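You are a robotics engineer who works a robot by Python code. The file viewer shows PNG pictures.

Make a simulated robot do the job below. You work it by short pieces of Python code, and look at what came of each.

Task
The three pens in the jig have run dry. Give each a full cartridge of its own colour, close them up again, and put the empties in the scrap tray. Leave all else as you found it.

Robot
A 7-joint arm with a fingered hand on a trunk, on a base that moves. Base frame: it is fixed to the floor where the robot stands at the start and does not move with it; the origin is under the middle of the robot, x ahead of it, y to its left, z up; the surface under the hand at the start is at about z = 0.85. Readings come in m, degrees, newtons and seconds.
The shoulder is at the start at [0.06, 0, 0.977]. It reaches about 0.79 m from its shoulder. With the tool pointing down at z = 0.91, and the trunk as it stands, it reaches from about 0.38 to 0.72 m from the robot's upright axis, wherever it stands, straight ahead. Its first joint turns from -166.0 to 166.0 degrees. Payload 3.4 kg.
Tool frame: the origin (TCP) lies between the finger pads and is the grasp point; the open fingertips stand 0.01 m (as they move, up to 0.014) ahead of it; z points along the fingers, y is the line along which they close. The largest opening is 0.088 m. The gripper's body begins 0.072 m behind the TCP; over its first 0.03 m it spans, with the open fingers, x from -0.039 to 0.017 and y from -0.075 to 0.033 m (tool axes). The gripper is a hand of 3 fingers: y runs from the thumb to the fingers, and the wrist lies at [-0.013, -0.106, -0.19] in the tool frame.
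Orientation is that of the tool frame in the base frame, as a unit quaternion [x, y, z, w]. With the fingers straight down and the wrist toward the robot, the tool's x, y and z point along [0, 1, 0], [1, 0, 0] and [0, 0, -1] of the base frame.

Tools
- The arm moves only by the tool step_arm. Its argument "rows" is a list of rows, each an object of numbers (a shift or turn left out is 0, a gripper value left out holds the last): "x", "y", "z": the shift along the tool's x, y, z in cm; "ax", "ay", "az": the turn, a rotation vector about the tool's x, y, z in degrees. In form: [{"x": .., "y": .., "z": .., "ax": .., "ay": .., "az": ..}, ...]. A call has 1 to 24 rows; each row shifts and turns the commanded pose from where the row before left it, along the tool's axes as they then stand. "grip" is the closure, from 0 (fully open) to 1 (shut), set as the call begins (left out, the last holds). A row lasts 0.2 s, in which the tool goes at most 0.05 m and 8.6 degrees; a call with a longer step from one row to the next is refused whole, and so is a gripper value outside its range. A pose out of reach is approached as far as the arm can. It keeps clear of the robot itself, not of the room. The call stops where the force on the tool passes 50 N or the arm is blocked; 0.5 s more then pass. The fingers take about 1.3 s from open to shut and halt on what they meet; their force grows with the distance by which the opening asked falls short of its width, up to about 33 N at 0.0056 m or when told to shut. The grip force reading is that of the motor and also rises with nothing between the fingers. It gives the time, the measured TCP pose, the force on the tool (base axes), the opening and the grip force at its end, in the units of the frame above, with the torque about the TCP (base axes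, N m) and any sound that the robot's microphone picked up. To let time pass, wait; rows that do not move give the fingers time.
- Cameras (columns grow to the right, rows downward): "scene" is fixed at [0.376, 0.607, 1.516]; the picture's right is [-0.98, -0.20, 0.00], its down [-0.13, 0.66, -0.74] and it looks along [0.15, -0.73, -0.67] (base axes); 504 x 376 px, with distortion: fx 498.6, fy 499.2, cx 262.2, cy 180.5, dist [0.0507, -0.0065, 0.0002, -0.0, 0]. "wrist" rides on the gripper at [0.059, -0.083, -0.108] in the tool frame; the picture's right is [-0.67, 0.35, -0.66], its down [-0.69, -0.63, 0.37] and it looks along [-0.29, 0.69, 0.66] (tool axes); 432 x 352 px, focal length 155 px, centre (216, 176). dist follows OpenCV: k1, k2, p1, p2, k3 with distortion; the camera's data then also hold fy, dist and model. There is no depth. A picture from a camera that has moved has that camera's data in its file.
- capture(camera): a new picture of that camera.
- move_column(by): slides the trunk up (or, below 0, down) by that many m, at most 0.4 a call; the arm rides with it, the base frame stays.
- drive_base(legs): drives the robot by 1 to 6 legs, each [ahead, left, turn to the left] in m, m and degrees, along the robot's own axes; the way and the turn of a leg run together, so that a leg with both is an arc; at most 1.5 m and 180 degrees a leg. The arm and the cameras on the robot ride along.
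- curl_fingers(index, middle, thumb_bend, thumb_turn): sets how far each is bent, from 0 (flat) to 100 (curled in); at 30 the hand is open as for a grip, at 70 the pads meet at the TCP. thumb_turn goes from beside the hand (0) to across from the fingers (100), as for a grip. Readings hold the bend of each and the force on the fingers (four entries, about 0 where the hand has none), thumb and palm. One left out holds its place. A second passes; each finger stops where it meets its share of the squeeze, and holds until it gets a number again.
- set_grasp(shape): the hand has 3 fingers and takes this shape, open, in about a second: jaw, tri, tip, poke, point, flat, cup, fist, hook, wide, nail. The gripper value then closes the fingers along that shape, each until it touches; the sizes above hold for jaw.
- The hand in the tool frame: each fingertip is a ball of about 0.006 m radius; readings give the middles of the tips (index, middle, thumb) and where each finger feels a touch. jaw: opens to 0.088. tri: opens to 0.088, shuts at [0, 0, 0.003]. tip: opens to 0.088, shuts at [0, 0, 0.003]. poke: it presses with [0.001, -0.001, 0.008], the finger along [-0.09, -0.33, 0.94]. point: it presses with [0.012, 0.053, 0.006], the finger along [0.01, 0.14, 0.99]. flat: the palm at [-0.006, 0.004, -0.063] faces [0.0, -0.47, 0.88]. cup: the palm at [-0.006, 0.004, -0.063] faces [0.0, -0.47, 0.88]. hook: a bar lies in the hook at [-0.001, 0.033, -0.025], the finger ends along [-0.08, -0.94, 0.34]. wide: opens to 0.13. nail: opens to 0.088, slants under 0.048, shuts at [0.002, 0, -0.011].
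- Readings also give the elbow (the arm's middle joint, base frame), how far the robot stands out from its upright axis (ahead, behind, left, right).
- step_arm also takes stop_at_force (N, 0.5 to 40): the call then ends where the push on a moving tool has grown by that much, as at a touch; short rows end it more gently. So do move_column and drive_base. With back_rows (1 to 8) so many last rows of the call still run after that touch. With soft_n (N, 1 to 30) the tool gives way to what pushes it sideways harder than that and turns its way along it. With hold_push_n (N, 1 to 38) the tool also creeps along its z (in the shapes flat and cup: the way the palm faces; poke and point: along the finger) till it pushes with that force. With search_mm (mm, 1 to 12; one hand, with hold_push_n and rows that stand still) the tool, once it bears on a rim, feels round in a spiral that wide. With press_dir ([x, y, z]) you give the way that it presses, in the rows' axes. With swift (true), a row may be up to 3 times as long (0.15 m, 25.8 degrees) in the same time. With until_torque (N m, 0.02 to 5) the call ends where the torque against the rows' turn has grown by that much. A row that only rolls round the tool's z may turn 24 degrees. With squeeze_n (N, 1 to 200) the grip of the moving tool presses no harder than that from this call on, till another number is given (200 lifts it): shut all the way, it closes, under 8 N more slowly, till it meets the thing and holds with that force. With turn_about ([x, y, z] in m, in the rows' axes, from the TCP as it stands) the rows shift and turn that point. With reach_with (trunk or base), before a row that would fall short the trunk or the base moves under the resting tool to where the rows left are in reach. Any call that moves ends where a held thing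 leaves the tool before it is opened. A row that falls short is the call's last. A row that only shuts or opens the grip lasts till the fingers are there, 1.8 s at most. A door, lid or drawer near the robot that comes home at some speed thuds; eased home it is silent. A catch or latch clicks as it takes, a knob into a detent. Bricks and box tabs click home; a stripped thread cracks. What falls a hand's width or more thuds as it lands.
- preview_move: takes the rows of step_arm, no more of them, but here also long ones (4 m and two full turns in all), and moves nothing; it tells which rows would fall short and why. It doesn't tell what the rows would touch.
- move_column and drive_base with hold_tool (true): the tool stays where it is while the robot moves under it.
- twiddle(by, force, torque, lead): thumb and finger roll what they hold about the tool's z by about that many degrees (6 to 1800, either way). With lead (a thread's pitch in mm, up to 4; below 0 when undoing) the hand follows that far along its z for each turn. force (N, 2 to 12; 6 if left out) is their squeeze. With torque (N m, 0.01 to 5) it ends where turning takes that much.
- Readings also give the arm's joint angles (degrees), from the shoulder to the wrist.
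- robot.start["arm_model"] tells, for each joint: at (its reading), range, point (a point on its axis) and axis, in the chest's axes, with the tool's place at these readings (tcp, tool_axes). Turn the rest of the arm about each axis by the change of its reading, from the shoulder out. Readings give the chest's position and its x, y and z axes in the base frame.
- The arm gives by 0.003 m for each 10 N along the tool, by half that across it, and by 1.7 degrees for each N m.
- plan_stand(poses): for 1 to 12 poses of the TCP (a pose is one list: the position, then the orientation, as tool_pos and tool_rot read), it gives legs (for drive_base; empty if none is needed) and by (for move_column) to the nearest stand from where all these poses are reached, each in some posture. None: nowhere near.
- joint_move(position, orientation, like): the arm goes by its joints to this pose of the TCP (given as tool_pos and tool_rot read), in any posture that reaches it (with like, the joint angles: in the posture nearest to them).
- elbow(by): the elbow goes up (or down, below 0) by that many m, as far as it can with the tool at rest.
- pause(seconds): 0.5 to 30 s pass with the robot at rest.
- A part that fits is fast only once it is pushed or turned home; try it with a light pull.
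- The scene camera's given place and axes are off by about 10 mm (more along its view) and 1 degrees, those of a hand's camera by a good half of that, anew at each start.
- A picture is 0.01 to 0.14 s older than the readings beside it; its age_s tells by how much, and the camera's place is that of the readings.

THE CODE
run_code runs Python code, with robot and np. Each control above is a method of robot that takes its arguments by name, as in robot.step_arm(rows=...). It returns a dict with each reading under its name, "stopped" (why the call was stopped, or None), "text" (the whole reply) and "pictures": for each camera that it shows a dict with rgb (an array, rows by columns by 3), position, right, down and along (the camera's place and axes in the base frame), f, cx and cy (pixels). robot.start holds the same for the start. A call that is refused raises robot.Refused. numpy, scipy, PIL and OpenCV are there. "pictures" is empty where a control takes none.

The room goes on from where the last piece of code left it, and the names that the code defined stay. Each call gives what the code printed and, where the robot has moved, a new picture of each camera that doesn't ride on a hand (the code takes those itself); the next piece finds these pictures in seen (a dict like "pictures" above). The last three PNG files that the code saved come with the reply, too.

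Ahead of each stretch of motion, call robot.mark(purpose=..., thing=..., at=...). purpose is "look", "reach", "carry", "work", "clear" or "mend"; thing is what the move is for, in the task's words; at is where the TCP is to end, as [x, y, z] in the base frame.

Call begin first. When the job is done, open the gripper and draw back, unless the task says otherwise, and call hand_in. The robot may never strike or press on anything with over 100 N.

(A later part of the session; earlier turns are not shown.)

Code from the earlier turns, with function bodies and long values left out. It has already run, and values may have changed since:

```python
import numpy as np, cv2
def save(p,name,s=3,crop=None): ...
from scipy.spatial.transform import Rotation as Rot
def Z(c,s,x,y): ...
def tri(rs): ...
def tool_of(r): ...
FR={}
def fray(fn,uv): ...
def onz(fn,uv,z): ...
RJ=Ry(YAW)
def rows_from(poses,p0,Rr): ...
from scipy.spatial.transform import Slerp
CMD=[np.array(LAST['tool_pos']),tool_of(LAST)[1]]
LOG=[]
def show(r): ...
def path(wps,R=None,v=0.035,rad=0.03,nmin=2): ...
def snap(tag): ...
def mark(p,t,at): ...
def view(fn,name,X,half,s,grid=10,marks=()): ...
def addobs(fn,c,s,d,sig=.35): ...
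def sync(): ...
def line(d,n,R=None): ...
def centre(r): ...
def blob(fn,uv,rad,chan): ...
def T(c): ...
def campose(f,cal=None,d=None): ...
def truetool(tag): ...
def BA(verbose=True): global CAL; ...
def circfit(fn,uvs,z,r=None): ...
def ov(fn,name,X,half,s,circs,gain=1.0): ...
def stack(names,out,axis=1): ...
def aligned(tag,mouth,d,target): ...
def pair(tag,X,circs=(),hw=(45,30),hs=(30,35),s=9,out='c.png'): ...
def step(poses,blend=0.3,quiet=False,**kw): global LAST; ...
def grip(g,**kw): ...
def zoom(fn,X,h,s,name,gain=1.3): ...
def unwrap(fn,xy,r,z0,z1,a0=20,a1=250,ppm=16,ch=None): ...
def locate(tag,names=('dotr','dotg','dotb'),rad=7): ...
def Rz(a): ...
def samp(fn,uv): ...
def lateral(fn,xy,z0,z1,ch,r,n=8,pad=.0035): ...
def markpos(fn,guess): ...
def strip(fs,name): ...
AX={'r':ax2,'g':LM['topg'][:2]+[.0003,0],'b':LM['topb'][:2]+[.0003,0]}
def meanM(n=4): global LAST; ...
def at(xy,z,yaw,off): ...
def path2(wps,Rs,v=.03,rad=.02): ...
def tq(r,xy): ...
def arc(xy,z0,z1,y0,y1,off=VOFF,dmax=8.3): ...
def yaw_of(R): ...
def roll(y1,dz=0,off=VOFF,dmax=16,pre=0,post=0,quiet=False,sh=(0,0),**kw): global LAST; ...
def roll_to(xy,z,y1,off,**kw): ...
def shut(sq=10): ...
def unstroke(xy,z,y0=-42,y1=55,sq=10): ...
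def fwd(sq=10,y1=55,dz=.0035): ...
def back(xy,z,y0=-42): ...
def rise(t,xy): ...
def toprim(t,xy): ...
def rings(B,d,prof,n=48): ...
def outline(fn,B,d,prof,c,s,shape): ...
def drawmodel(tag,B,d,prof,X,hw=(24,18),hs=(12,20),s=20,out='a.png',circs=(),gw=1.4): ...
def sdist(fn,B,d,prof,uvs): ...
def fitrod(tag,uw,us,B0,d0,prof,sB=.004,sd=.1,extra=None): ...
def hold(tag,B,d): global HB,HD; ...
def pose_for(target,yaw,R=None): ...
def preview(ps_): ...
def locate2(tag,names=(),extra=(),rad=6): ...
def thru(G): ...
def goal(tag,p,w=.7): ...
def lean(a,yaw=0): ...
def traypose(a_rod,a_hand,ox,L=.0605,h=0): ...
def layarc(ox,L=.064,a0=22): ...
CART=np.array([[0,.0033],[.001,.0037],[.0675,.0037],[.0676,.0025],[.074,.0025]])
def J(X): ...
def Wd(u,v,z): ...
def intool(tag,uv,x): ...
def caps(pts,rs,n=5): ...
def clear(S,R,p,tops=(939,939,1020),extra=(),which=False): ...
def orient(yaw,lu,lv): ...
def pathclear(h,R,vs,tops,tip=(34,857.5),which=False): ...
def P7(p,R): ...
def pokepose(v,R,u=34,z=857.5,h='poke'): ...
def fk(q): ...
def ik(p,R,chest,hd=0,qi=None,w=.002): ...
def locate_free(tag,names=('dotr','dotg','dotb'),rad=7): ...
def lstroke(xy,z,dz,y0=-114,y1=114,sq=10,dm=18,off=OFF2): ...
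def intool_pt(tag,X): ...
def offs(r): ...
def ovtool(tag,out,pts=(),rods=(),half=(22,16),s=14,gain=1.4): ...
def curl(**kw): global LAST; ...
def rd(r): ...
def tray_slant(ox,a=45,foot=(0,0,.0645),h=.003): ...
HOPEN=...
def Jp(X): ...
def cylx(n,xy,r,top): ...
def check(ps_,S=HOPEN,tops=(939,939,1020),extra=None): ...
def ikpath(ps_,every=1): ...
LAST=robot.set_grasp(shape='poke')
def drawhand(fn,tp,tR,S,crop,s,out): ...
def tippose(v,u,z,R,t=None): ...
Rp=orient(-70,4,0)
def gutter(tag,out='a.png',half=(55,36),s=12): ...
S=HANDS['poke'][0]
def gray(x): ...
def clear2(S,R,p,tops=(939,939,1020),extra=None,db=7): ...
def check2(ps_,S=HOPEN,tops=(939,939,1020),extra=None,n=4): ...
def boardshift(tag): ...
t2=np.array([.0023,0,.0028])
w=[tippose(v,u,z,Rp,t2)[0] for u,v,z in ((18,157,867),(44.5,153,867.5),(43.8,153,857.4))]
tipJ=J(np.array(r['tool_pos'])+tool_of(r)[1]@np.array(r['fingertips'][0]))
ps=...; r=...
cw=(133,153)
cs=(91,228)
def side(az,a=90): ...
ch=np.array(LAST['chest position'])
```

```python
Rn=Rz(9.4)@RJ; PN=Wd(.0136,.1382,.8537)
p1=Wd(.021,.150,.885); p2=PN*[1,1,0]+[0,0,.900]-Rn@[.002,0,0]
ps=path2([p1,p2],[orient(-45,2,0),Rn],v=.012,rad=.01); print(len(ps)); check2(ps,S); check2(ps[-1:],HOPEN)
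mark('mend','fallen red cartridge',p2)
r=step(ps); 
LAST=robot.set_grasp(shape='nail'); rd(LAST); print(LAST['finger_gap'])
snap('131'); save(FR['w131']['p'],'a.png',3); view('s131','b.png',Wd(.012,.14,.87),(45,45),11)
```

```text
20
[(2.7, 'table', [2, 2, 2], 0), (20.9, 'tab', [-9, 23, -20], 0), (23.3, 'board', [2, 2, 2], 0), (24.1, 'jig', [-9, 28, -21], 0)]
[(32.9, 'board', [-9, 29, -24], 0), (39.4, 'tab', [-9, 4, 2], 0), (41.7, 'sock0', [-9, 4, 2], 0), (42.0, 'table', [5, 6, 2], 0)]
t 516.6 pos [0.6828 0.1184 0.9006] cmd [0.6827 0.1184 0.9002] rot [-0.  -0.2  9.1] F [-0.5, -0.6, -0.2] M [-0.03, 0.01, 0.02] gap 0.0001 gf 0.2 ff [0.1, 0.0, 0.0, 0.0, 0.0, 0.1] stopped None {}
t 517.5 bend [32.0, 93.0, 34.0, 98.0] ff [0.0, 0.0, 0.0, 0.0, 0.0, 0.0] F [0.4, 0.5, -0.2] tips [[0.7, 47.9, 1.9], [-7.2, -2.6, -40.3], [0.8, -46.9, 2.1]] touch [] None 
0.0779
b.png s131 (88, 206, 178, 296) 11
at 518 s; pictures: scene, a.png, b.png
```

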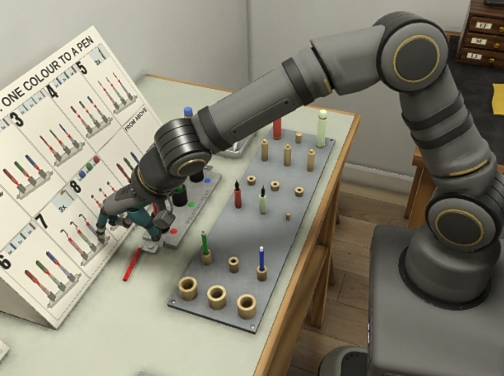

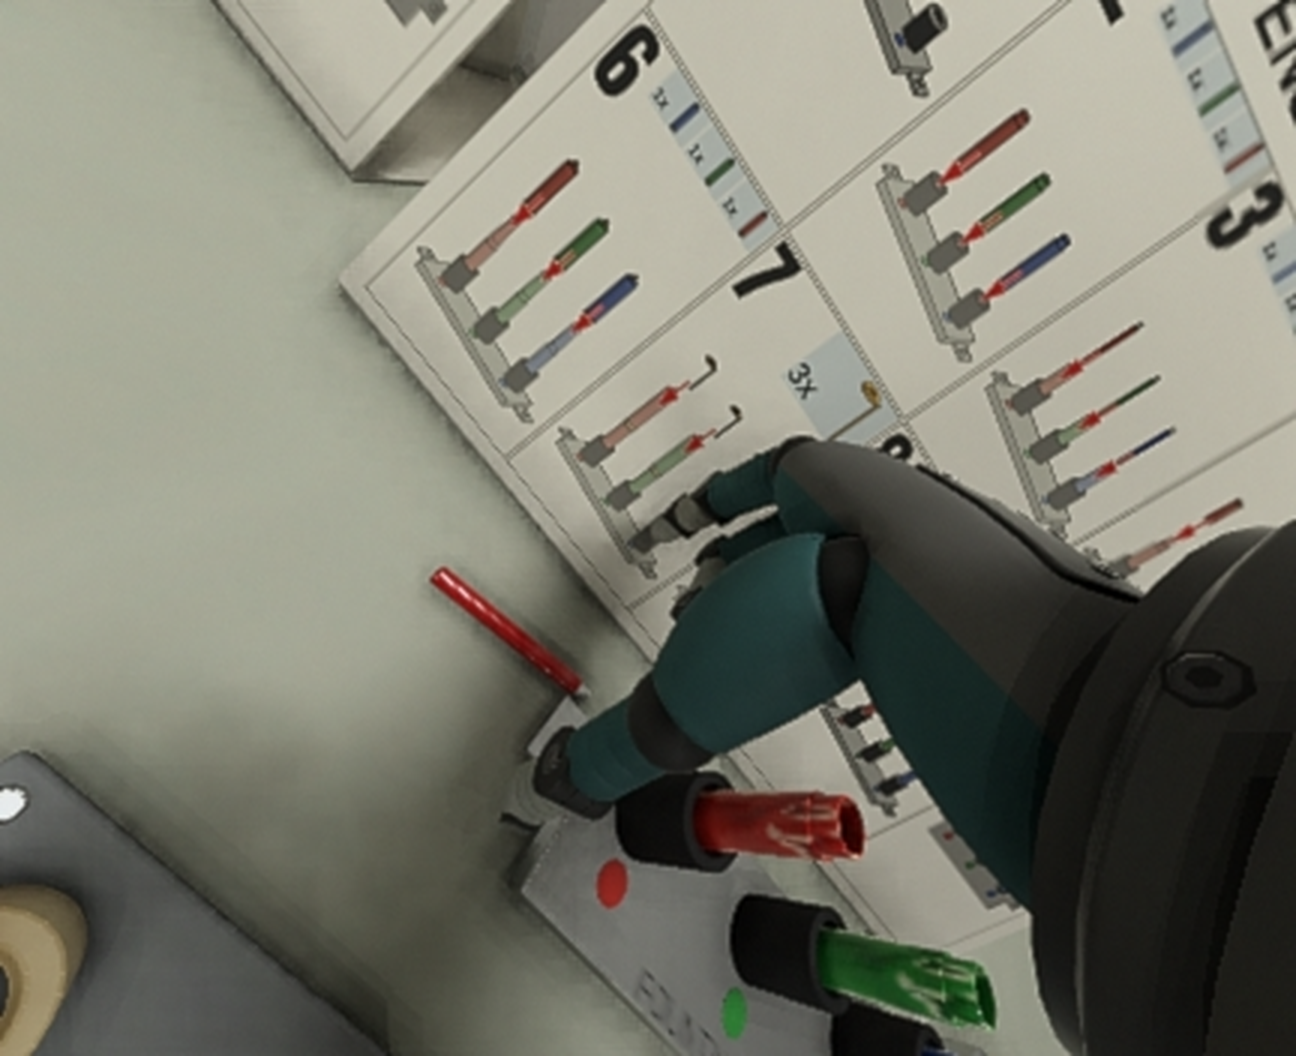

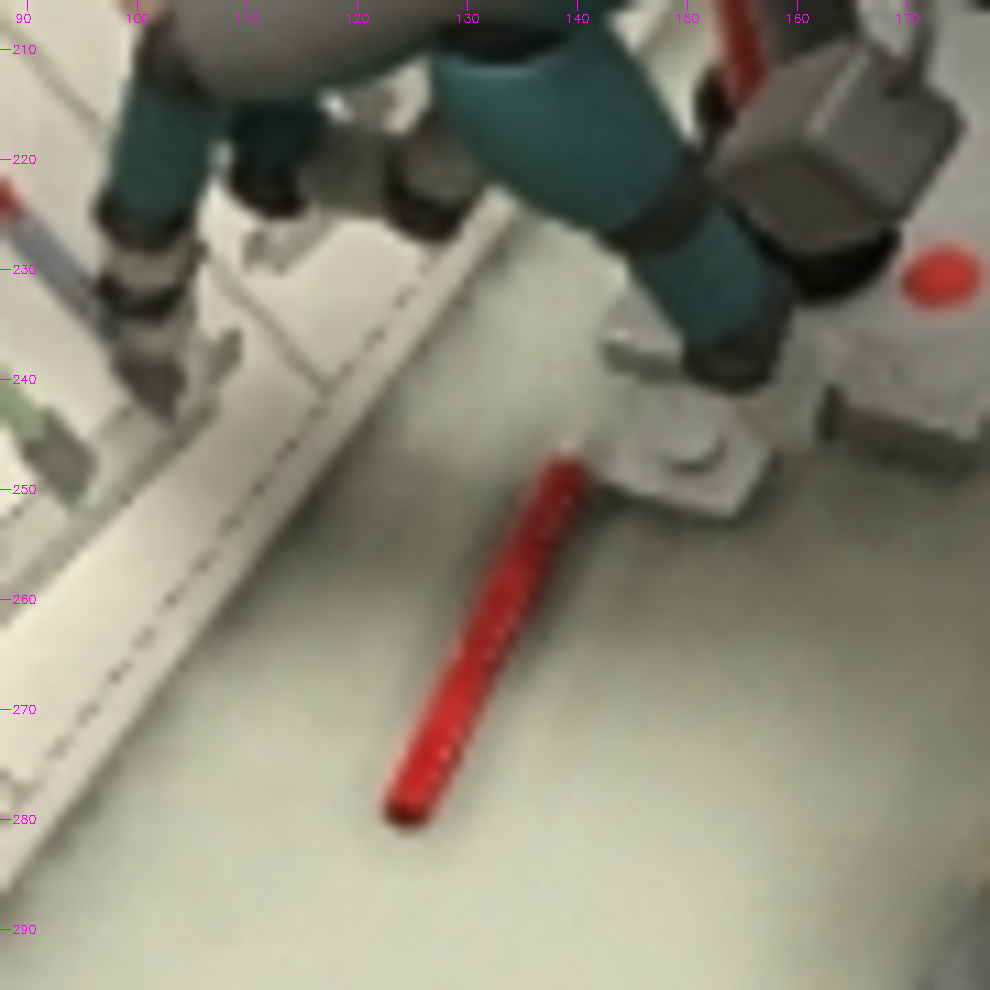

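```python
locate('131',('dotr','dotg'))
cs=(88,206)
b1=tri([fray('w131',(438/3-.5,576/3-.5)),fray('s131',Z(cs,11,408,806))]); b2=tri([fray('w131',(574/3-.5,686/3-.5)),fray('s131',Z(cs,11,566,468))]); print(J(b1[0]),b1[1],J(b2[0]),b2[1])
print(J(onz('w131',(438/3-.5,576/3-.5),.8537)),J(onz('w131',(574/3-.5,686/3-.5),.8537)))
p=PN*[1,1,0]+[0,0,.870]-Rn@[.002,0,0]
ps=[(CMD[0],CMD[1])]*2+path([p],Rn,v=.008)
mark('mend','fallen red cartridge',p)
r=step(ps,grip=.79,squeeze_n=5); rd(r)
snap('132'); locate('132',('dotr','dotg')); ovtool('132','a.png',[(np.array(x)*1000,6) for x in (r['fingertips'][0],r['fingertips'][2])],half=(50,38),s=12); view('s132','b.png',Wd(.012,.14,.862),(30,30),16)
```

```text
131 d [ 0.8  0.5 -0.3  0.1 -0.1  0.1] cost 0.5 [0.6836 0.1188 0.9004]
[  6.  183.3 854.3] [np.float64(2.0054714233845097e-06), np.float64(2.005471423460549e-06)] [ 16.6 120.1 854.4] [np.float64(4.271405268062943e-05), np.float64(4.271405268076557e-05)]
[  6.2 183.3 853.7] [ 17.  119.9 853.7]
t 521.9 pos [0.6815 0.1188 0.8703] cmd [0.6823 0.1185 0.8701] rot [-0.1 -0.1  9. ] F [-0.5, -1.4, 1.1] M [-0.02, 0.03, 0.01] gap 0.0189 gf 0.0 ff [0.1, 0.1, 0.1, 0.0, 0.0, 0.0] stopped None {}
t 521.9 bend [71.0, 93.0, 50.0, 100.0] ff [0.1, 0.1, 0.1, 0.0, 0.0, 0.0] F [-0.5, -1.4, 1.1] tips [[2.0, 15.0, -10.5], [-7.2, -2.6, -40.3], [1.0, -16.0, -11.5]] touch [] None 
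132 d [-0.4  0.4  0.2 -0.1  0.  -0.9] cost 1.2 [0.6811 0.1192 0.8705]
a.png w132 (151, 173, 251, 249) 12
b.png s132 (104, 224, 164, 284) 16
at 522 s; pictures: scene, a.png, b.png
```

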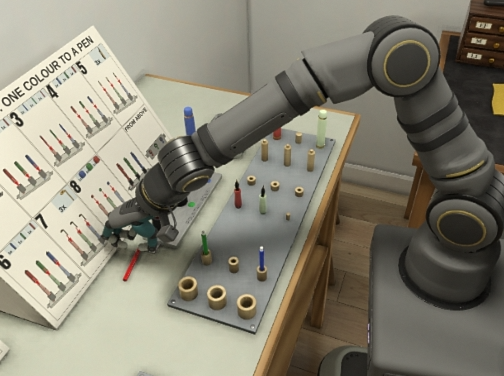

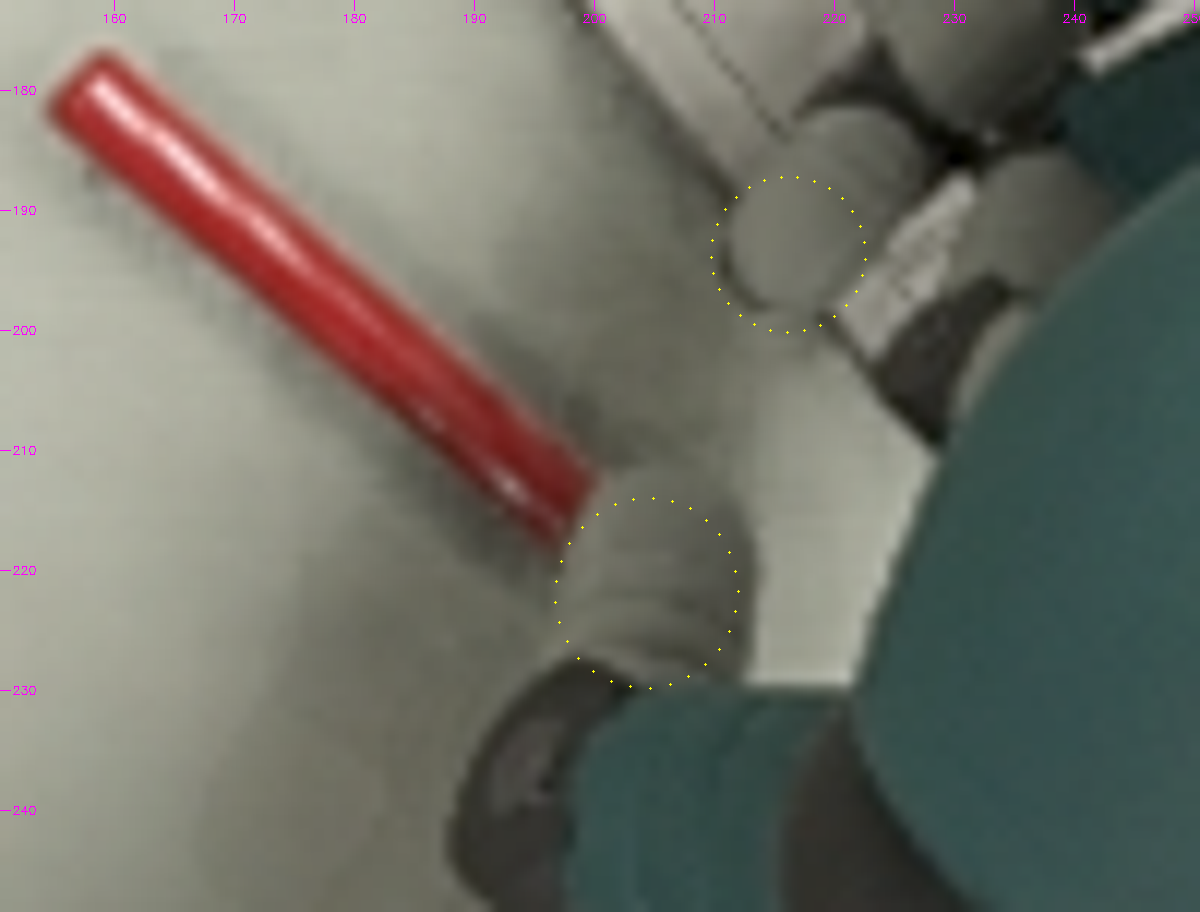

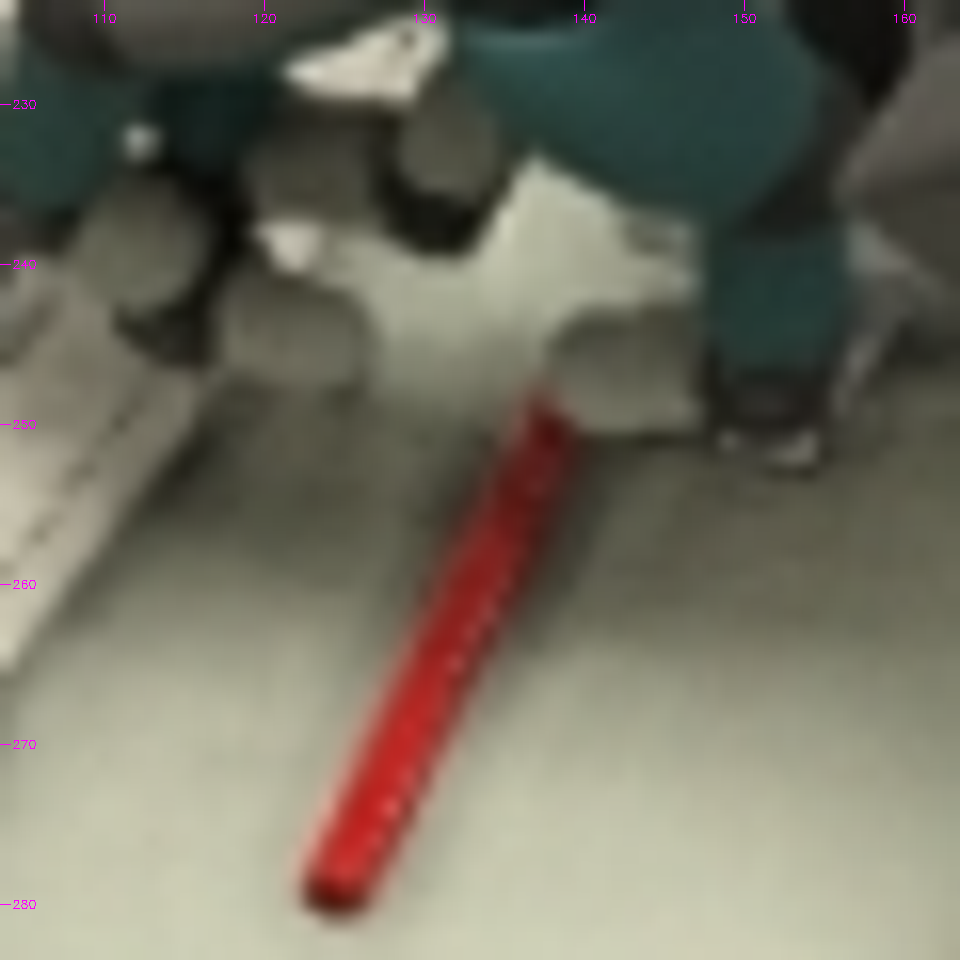

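```python
B1=Wd(.0061,.1833,.8537); B2=Wd(.0168,.1200,.8537)
e1=intool_pt('132',B1); e2=intool_pt('132',B2); ymid=np.interp(.002,[e2[0],e1[0]],[e2[1],e1[1]]); print(ymid)
p=CMD[0]+Rn@np.array([0,ymid+.0005-.002,0]); 
ps=[(np.r_[p[:2],z],Rn) for z in (.866,.861,.856,.853,.851,.849,.8475,.846,.8445,.843)]
mark('mend','fallen red cartridge',ps[-3][0])
r=step(ps,stop_at_force=3); rd(r)
snap('133'); locate('133',('dotr','dotg')); ovtool('133','a.png',[(np.array(x)*1000,6) for x in (r['fingertips'][0],r['fingertips'][2])],half=(50,38),s=12); view('s133','b.png',Wd(.018,.14,.862),(30,30),16); boardshift('133')
```

```text
in tool [46.9  1.1 16.7]
in tool [-17.2   1.8  16.8]
0.001585284912068929
t 524.8 pos [0.6823 0.1192 0.8449] cmd [0.6824 0.1185 0.8449] rot [-0.  -0.2  9. ] F [0.0, 0.2, 1.3] M [0.01, -0.04, 0.04] gap 0.0189 gf 0.1 ff [1.3, 0.0, 0.1, 0.1, 0.0, 0.1] stopped stopped in row 10: the force on the tool changed by as much as was asked; the commanded pose now lies on the row's line, as far along as the tool got {}
t 524.8 bend [72.0, 93.0, 50.0, 100.0] ff [1.3, 0.0, 0.1, 0.1, 0.0, 0.1] F [0.0, 0.2, 1.3] tips [[1.4, 14.6, -11.5], [-7.2, -2.6, -40.3], [1.0, -16.0, -11.5]] touch [[5.5, 11.5, -5.0], None, None] stopped in row 10: the force on the tool changed by as much as was asked; the commanded pose now lies on the row's line, as far along as the tool got 
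Traceback (most recent call last):
  File "code208", line 7, in <module>
    snap('133'); locate('133',('dotr','dotg')); ovtool('133','a.png',[(np.array(x)*1000,6) for x in (r['fingertips'][0],r['fingertips'][2])],half=(50,38),s=12); view('s133','b.png',Wd(.018,.14,.862),(30,30),16); boardshift('133')
                 ~~~~~~^^^^^^^^^^^^^^^^^^^^^^^
  File "code28", line 18, in locate
    fn='w'+tag; f=FR[fn]; f['d']=np.zeros(6); uv=[blob(fn,proj(fn,LM[n])[0],rad,'rgb'.index(n[3])) for n in names]
                                                  ~~~~^^^^^^^^^^^^^^^^^^^^^^^^^^^^^^^^^^^^^^^^^^^^
  File "code15", line 6, in blob
    hi=np.percentile(sc[m],90); lo=np.percentile(sc[m],15); w=np.clip((sc-lo)/(hi-lo)-.2,0,.6)*m
IndexError: index -1 is out of bounds for axis 0 with size 0
at 525 s; pictures: scene
```

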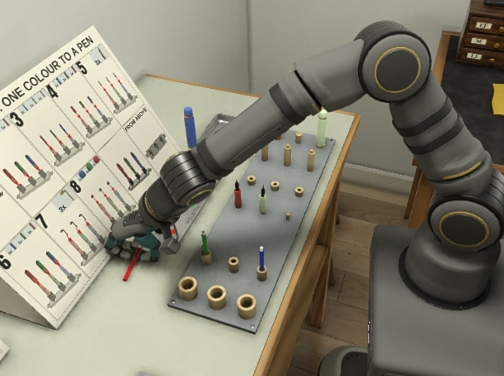

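```python
FR['w133']['d']=np.zeros(6)
ovtool('133','a.png',[(np.array(x)*1000,6) for x in (r['fingertips'][0],r['fingertips'][2])],half=(50,38),s=12); view('s133','b.png',Wd(.018,.14,.862),(30,30),16); boardshift('133')
```

```text
a.png w133 (152, 173, 252, 249) 12
b.png s133 (101, 223, 161, 283) 16
board px [-4.7 -0.4] [-3.9 -0.2]
at 525 s; pictures: a.png, b.png
```

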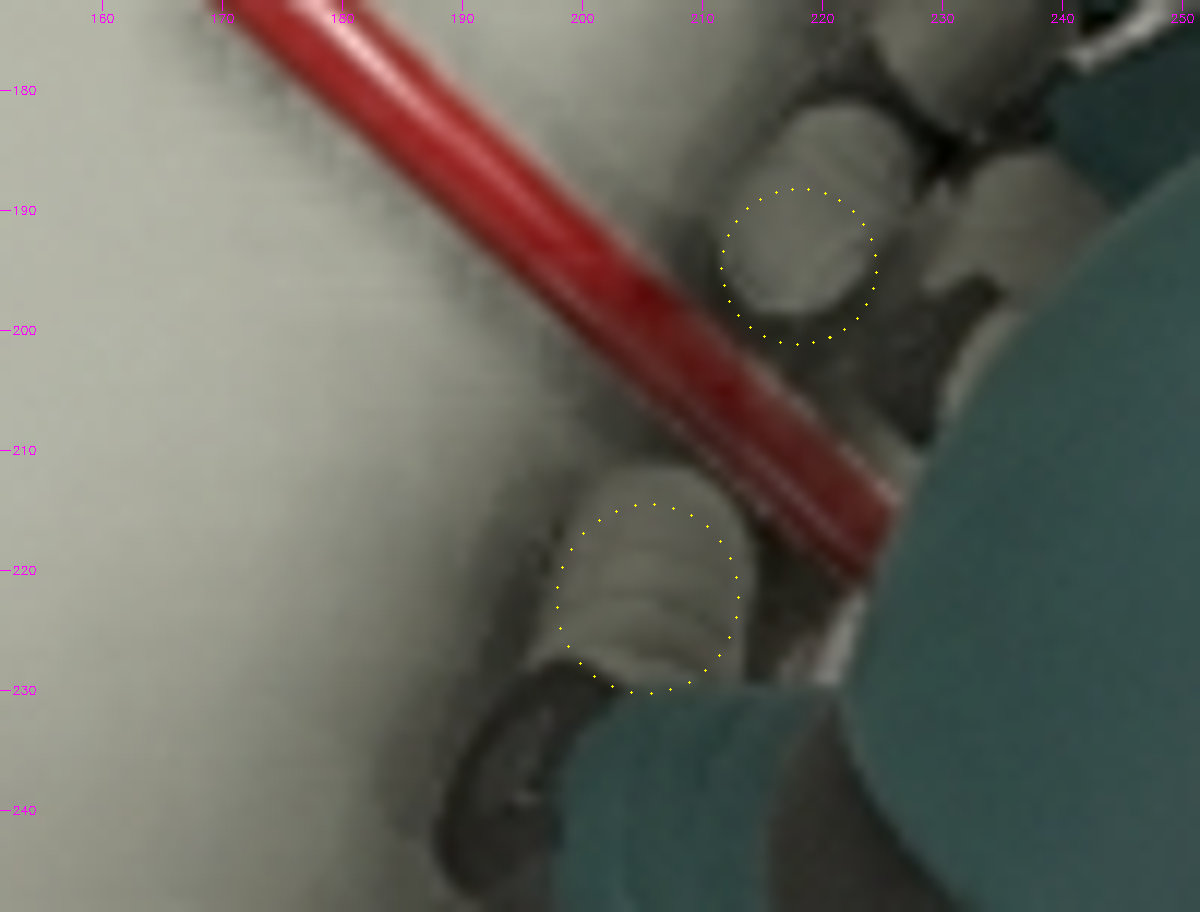

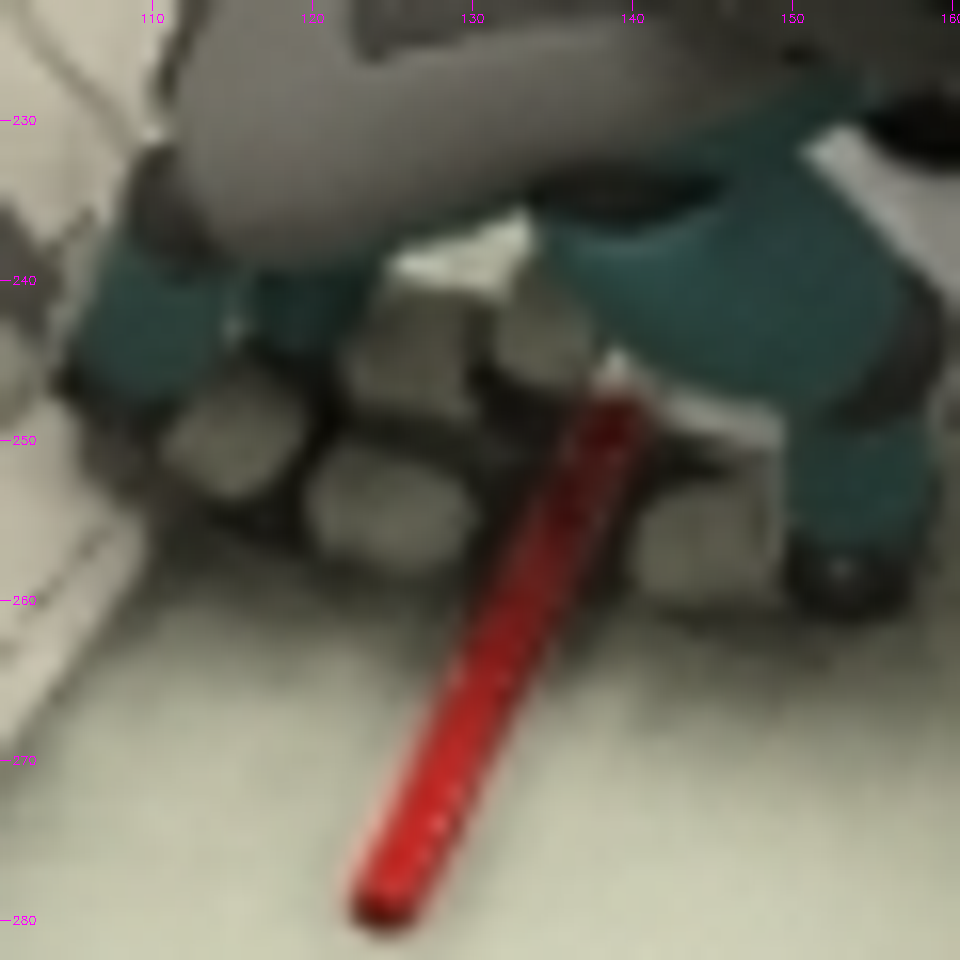

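```python
mark('mend','fallen red cartridge',CMD[0])
r=step([(CMD[0],CMD[1])]*4,hold_push_n=3); rd(r)
r=step([(CMD[0],CMD[1])]*1,grip=1.0,squeeze_n=5,hold_push_n=3); rd(r); print(r['text'][-500:])
snap('134'); ovtool('134','a.png',[(np.array(x)*1000,6) for x in (r['fingertips'][0],r['fingertips'][2])],half=(40,30),s=15); view('s134','b.png',Wd(.018,.14,.862),(30,30),16)
```

```text
t 525.8 pos [0.6821 0.1193 0.8451] cmd [0.6821 0.1193 0.8451] rot [ 0.1 -0.2  9. ] F [0.0, -0.3, 2.9] M [0.04, -0.05, 0.01] gap 0.0188 gf 0.0 ff [3.3, 0.1, 0.0, 0.1, 0.0, 0.1] stopped None {}
t 525.8 bend [72.0, 93.0, 50.0, 100.0] ff [3.3, 0.1, 0.0, 0.1, 0.0, 0.1] F [0.0, -0.3, 2.9] tips [[1.4, 14.6, -11.5], [-7.2, -2.6, -40.3], [1.0, -16.0, -11.5]] touch [[5.1, 11.5, -4.8], None, None] None 
t 527.0 pos [0.6824 0.1192 0.8449] cmd [0.6824 0.1192 0.8449] rot [-0.  -0.2  9. ] F [0.4, -0.6, 1.4] M [0.04, -0.02, 0.02] gap 0.0039 gf 5.1 ff [2.5, 0.0, 0.1, 0.1, 1.5, 0.0] stopped None {}
t 527.0 bend [75.0, 93.0, 50.0, 100.0] ff [2.5, 0.0, 0.1, 0.1, 1.5, 0.0] F [0.4, -0.6, 1.4] tips [[2.6, 5.9, -11.2], [-7.2, -2.6, -40.3], [1.2, -10.2, -12.4]] touch [[3.3, 2.9, -8.4], None, [1.8, -5.5, -9.3]] None 
], [0.0012, -0.0102, -0.0124]]
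touch: [[0.0033, 0.0029, -0.0084], -, [0.0018, -0.0055, -0.0093]]
joint angles: [14.7, 28.9, 30.8, 101.2, -53.3, 24.2, 52.4]
elbow: [0.3213, 0.0085, 1.1904]
joints allow a turn about the tool's z of: [110.0, -110.0]
trunk travel left (down, up): [-0.447, 0.143]
robot x, y, heading: [0.1118, 0.0325, -0.3]
stands out: [0.615, 0.263, 0.266, 0.266]
chest position: [0.1101, 0.03, 0.973]
chest axes: [[1.0, 0.0001, 0.0002], [-0.0001, 1.0, -0.0007], [-0.0002, 0.0007, 1.0]]
a.png w134 (162, 181, 242, 241) 15
b.png s134 (101, 223, 161, 283) 16
at 527 s; pictures: scene, a.png, b.png
```

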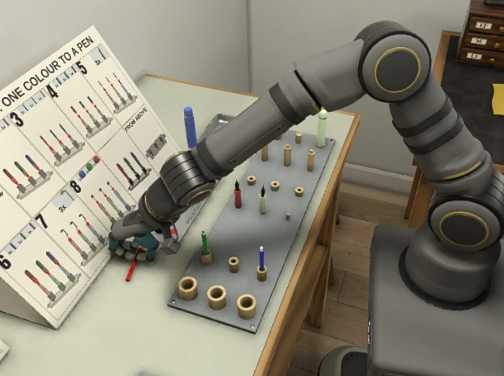

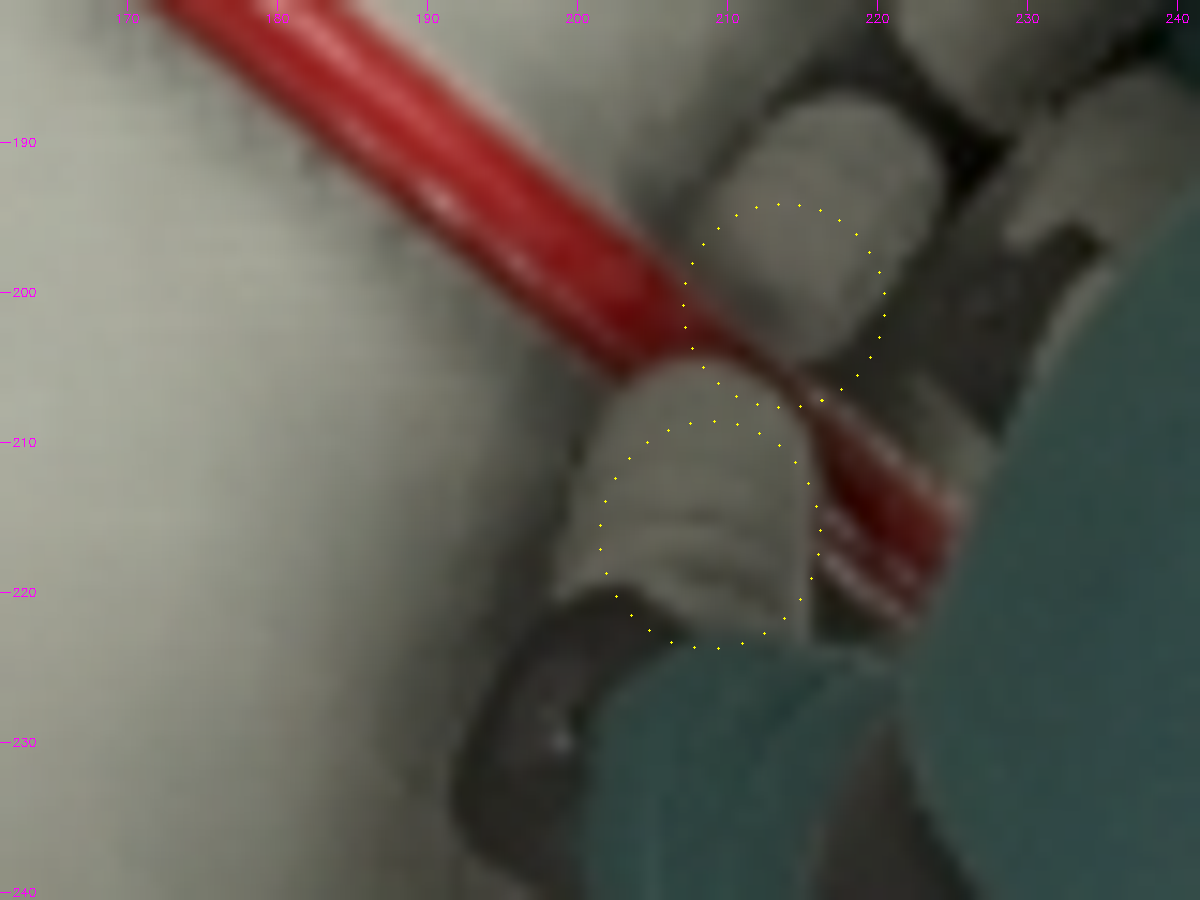

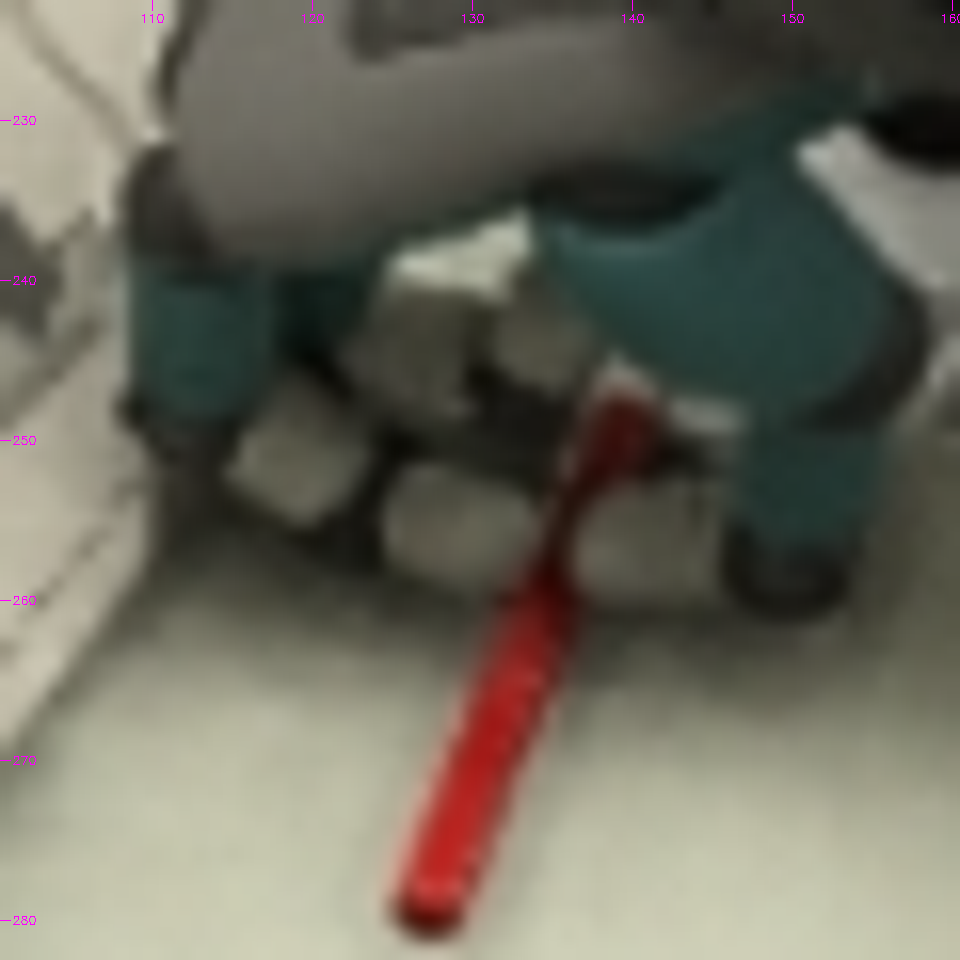

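```python
ps=[(CMD[0]+[0,0,z],CMD[1]) for z in (.004,.010,.018,.024)]
mark('mend','fallen red cartridge',ps[-1][0])
r=step(ps); rd(r)
snap('135'); ovtool('135','a.png',[(np.array(x)*1000,6) for x in (r['fingertips'][0],r['fingertips'][2])],half=(56,50),s=10); view('s135','b.png',Wd(.014,.145,.878),(30,30),16)
```

```text
t 528.5 pos [0.6827 0.1176 0.8675] cmd [0.6825 0.1187 0.8685] rot [-0.1 -0.1  9. ] F [0.5, 0.0, 0.9] M [0.0, -0.01, 0.0] gap 0.0029 gf 4.9 ff [3.5, 0.1, 0.1, 0.0, 3.4, 0.0] stopped None {}
t 528.5 bend [75.0, 99.0, 50.0, 100.0] ff [3.5, 0.1, 0.1, 0.0, 3.4, 0.0] F [0.5, 0.0, 0.9] tips [[2.6, 5.9, -11.2], [-8.0, -3.5, -46.5], [2.0, -8.3, -12.0]] touch [[2.2, 2.1, -9.0], None, [1.3, -3.8, -9.5]] None 
a.png w135 (147, 162, 259, 262) 10
b.png s135 (100, 220, 160, 280) 16
at 528 s; pictures: scene, a.png, b.png
```

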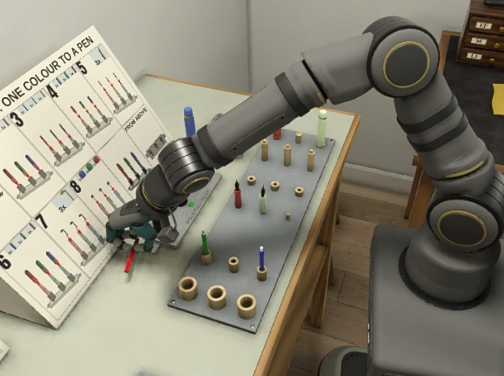

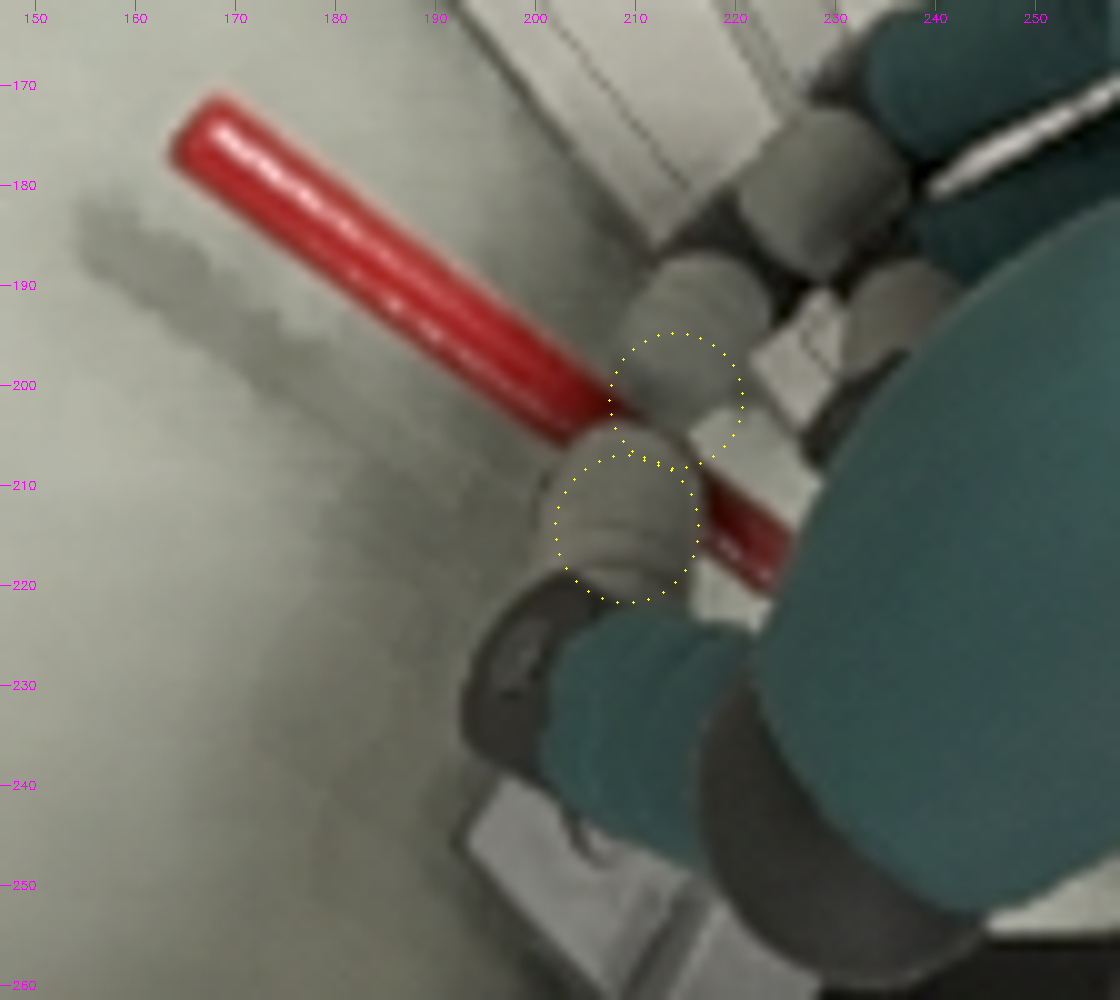

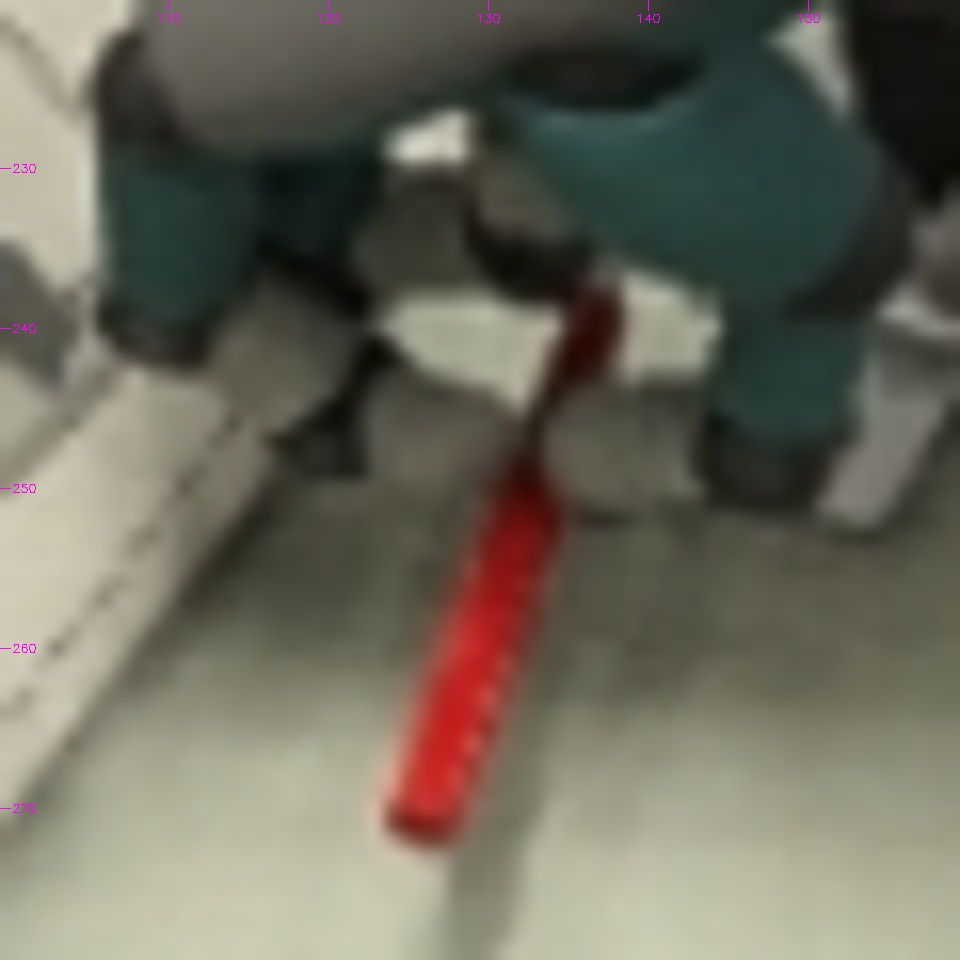

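```python
locate('135',('dotr','dotg'))
cw=(147,162); cs=(100,220)
Bb,e=tri([fray('w135',Z(cw,10,196,128)),fray('s135',Z(cs,16,423,822))]); print(J(Bb),e)
tp,tR=truetool('135'); HB=tR.T@(Bb-tp); G0=np.array([.003,-.001,-.0088]); HD=(G0-HB)/np.linalg.norm(G0-HB); print(HB*1000,HD)
drawmodel('135',Bb,tR@HD,CART,Bb+tR@HD*.035,hw=(40,32),hs=(14,26),s=13)
Rs=side(-12); pT,RT=pose_for(np.r_[AX['r'][:2],.939+.014],0,Rs); print(pT,J(pT),Rot.from_matrix(RT@Rs.T).as_rotvec(degrees=True))
sl=Slerp([0,1],Rot.from_matrix([CMD[1],RT]))
wp=[Wd(.010,.140,.92),Wd(.004,.125,.995),pT+[0,0,.004],pT]
ps=path2(wp[:2]+[pT],[sl(.15).as_matrix(),sl(.72).as_matrix(),RT],v=.014,rad=.03); print(len(ps))
def withrod(S,HB,HD): return np.r_[S,[np.r_[(HB+HD*s_)*1000,3.7] for s_ in np.linspace(.003,.07,12)]]
check2(ps[1:],withrod(HOPEN,HB,HD),n=6); ikpath(ps,4); preview(ps)
print([ (np.round(J(p+R@HB))).tolist() for p,R in ps[::2]])
```

```text
135 d [-0.6  0.2 -0.2  0.3 -0.1 -1.4] cost 4.1 [0.6821 0.1178 0.8673]
[ -1.8 183.8 878.7] [np.float64(0.00022233044655215457), np.float64(0.00022233044655207932)]
[ 50.0576  -7.5324 -11.4409] [-0.989   0.1373  0.0555]
c1.png w135 (159, 167, 239, 231) 13
c2.png s135 (117, 228, 145, 280) 13
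[0.6558 0.0469 1.0042] [  -0.9   61.3 1004.2] [-5.8486 -6.1896 -0.    ]
24
[(12.9, 'pen0', [47, -7, -11], 20), (16.3, 'tab', [-9, 4, 2], 0), (16.9, 'table', [5, 6, 2], 0), (21.4, 'board', [-9, 29, -24], 0), (28.4, 'jig', [-19, 2, -8], 0), (31.5, 'ring1', [62, -95, -122], 22)]
0 [  1  24  14 100 -32  24  36] 0.0
4 [-15  22   0  96 -30  31  35] 0.0
8 [-22  25  -1  86 -43  51  42] 0.0
12 [-30  40  -1  67 -62  82  39] 0.0
16 [-31  48  -1  61 -77  97  33] 0.0
20 [-29  50  -1  66 -87 102  33] 0.0
23 [-27  51   0  68 -91 104  32] 0.0
every row is in reach
fingertips at the last pose, as now bent (base frame): [[0.665, 0.055, 1.001], [0.669, 0.092, 1.008], [0.651, 0.061, 1.0]]
[[-2.0, 185.0, 882.0], [-2.0, 186.0, 889.0], [-2.0, 188.0, 899.0], [-2.0, 189.0, 912.0], [-2.0, 187.0, 921.0], [-0.0, 181.0, 929.0], [1.0, 169.0, 938.0], [2.0, 150.0, 946.0], [2.0, 127.0, 952.0], [1.0, 104.0, 952.0], [1.0, 86.0, 952.0], [0.0, 74.0, 953.0]]
at 528 s; pictures: scene, a.png
```

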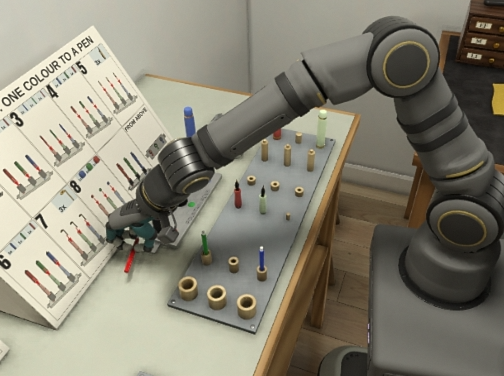

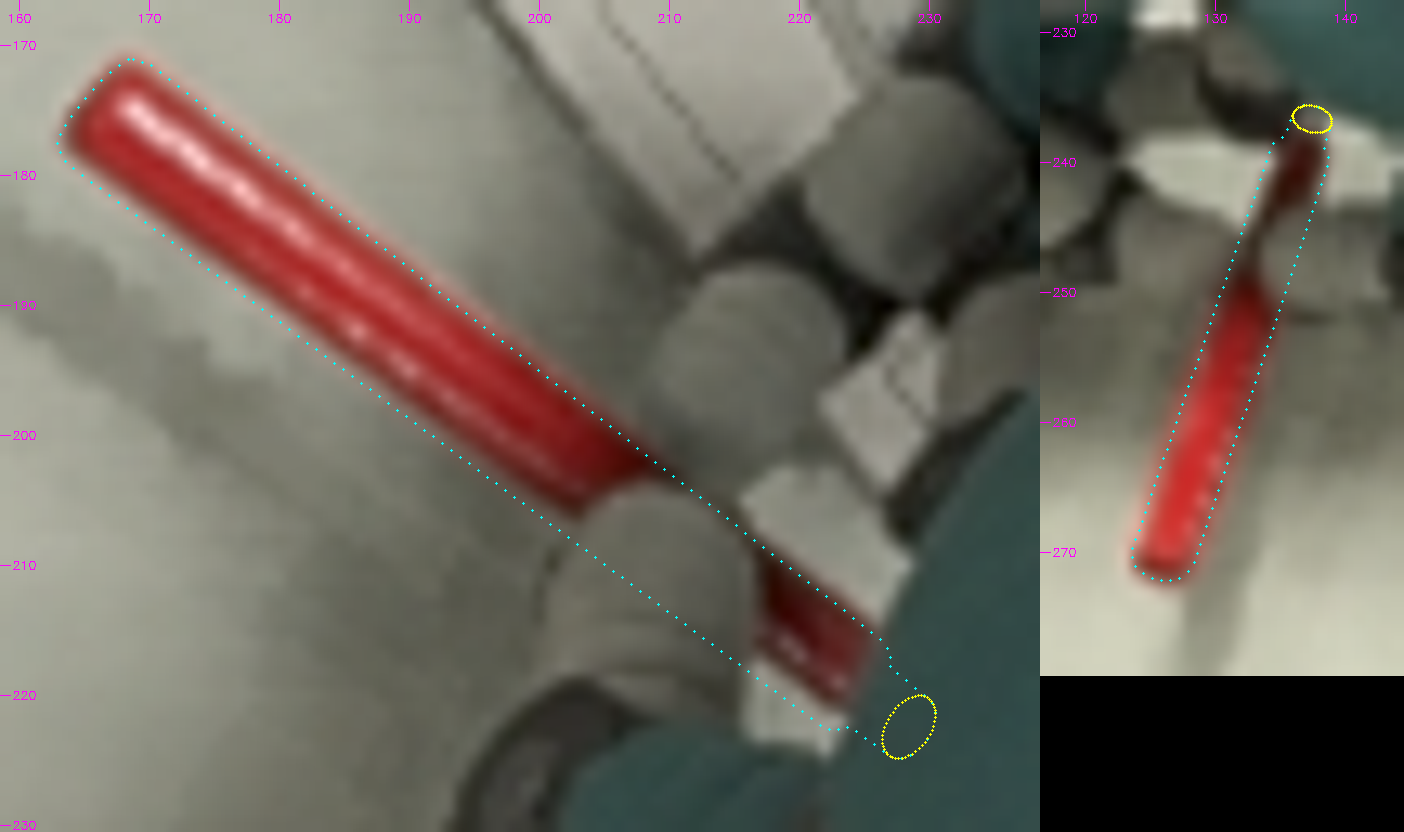

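```python
check2([(pT-[0,0,d],RT) for d in (.03,.045)],HOPEN,n=5)
mark('carry','full red cartridge',pT)
r=step(ps); rd(r); print(r['joint angles'],'reach' in r['text'])
snap('136'); save(FR['w136']['p'],'b.png',3)
tp,tR=truetool('136'); drawmodel('136',tp+tR@HB,tR@HD,CART,tp+tR@HB,hw=(40,32),hs=(16,30),s=13,circs=[(np.r_[AX['r'][:2],.939],.0051)])
```

```text
[(6.0, 'table', [62, -95, -122], 1), (11.1, 'pen0', [5, 6, 2], 1), (12.2, 'ring1', [62, -95, -122], 1), (46.6, 'board', [10, 26, -67], 1), (46.8, 'pen1', [5, 6, 2], 1)]
t 533.6 pos [0.6552 0.0468 1.0046] cmd [0.6556 0.0469 1.0043] rot [-91.6  18.9 -15.7] F [0.5, -0.2, -0.2] M [0.02, -0.01, 0.02] gap 0.0021 gf 5.5 ff [2.9, 0.0, 0.1, 0.1, 2.9, 0.1] stopped None {}
t 533.6 bend [76.0, 100.0, 50.0, 100.0] ff [2.9, 0.0, 0.1, 0.1, 2.9, 0.1] F [0.5, -0.2, -0.2] tips [[2.7, 5.5, -11.2], [-7.0, -2.0, -47.6], [2.5, -8.8, -12.7]] touch [[-0.1, 2.1, -6.7], None, [0.4, -4.4, -5.2]] None 
[-23.3, 51.0, 6.1, 67.8, -94.8, 106.4, 32.2] False
c1.png w136 (125, 140, 205, 204) 13
c2.png s136 (137, 158, 169, 218) 13
at 534 s; pictures: scene, b.png, a.png
```

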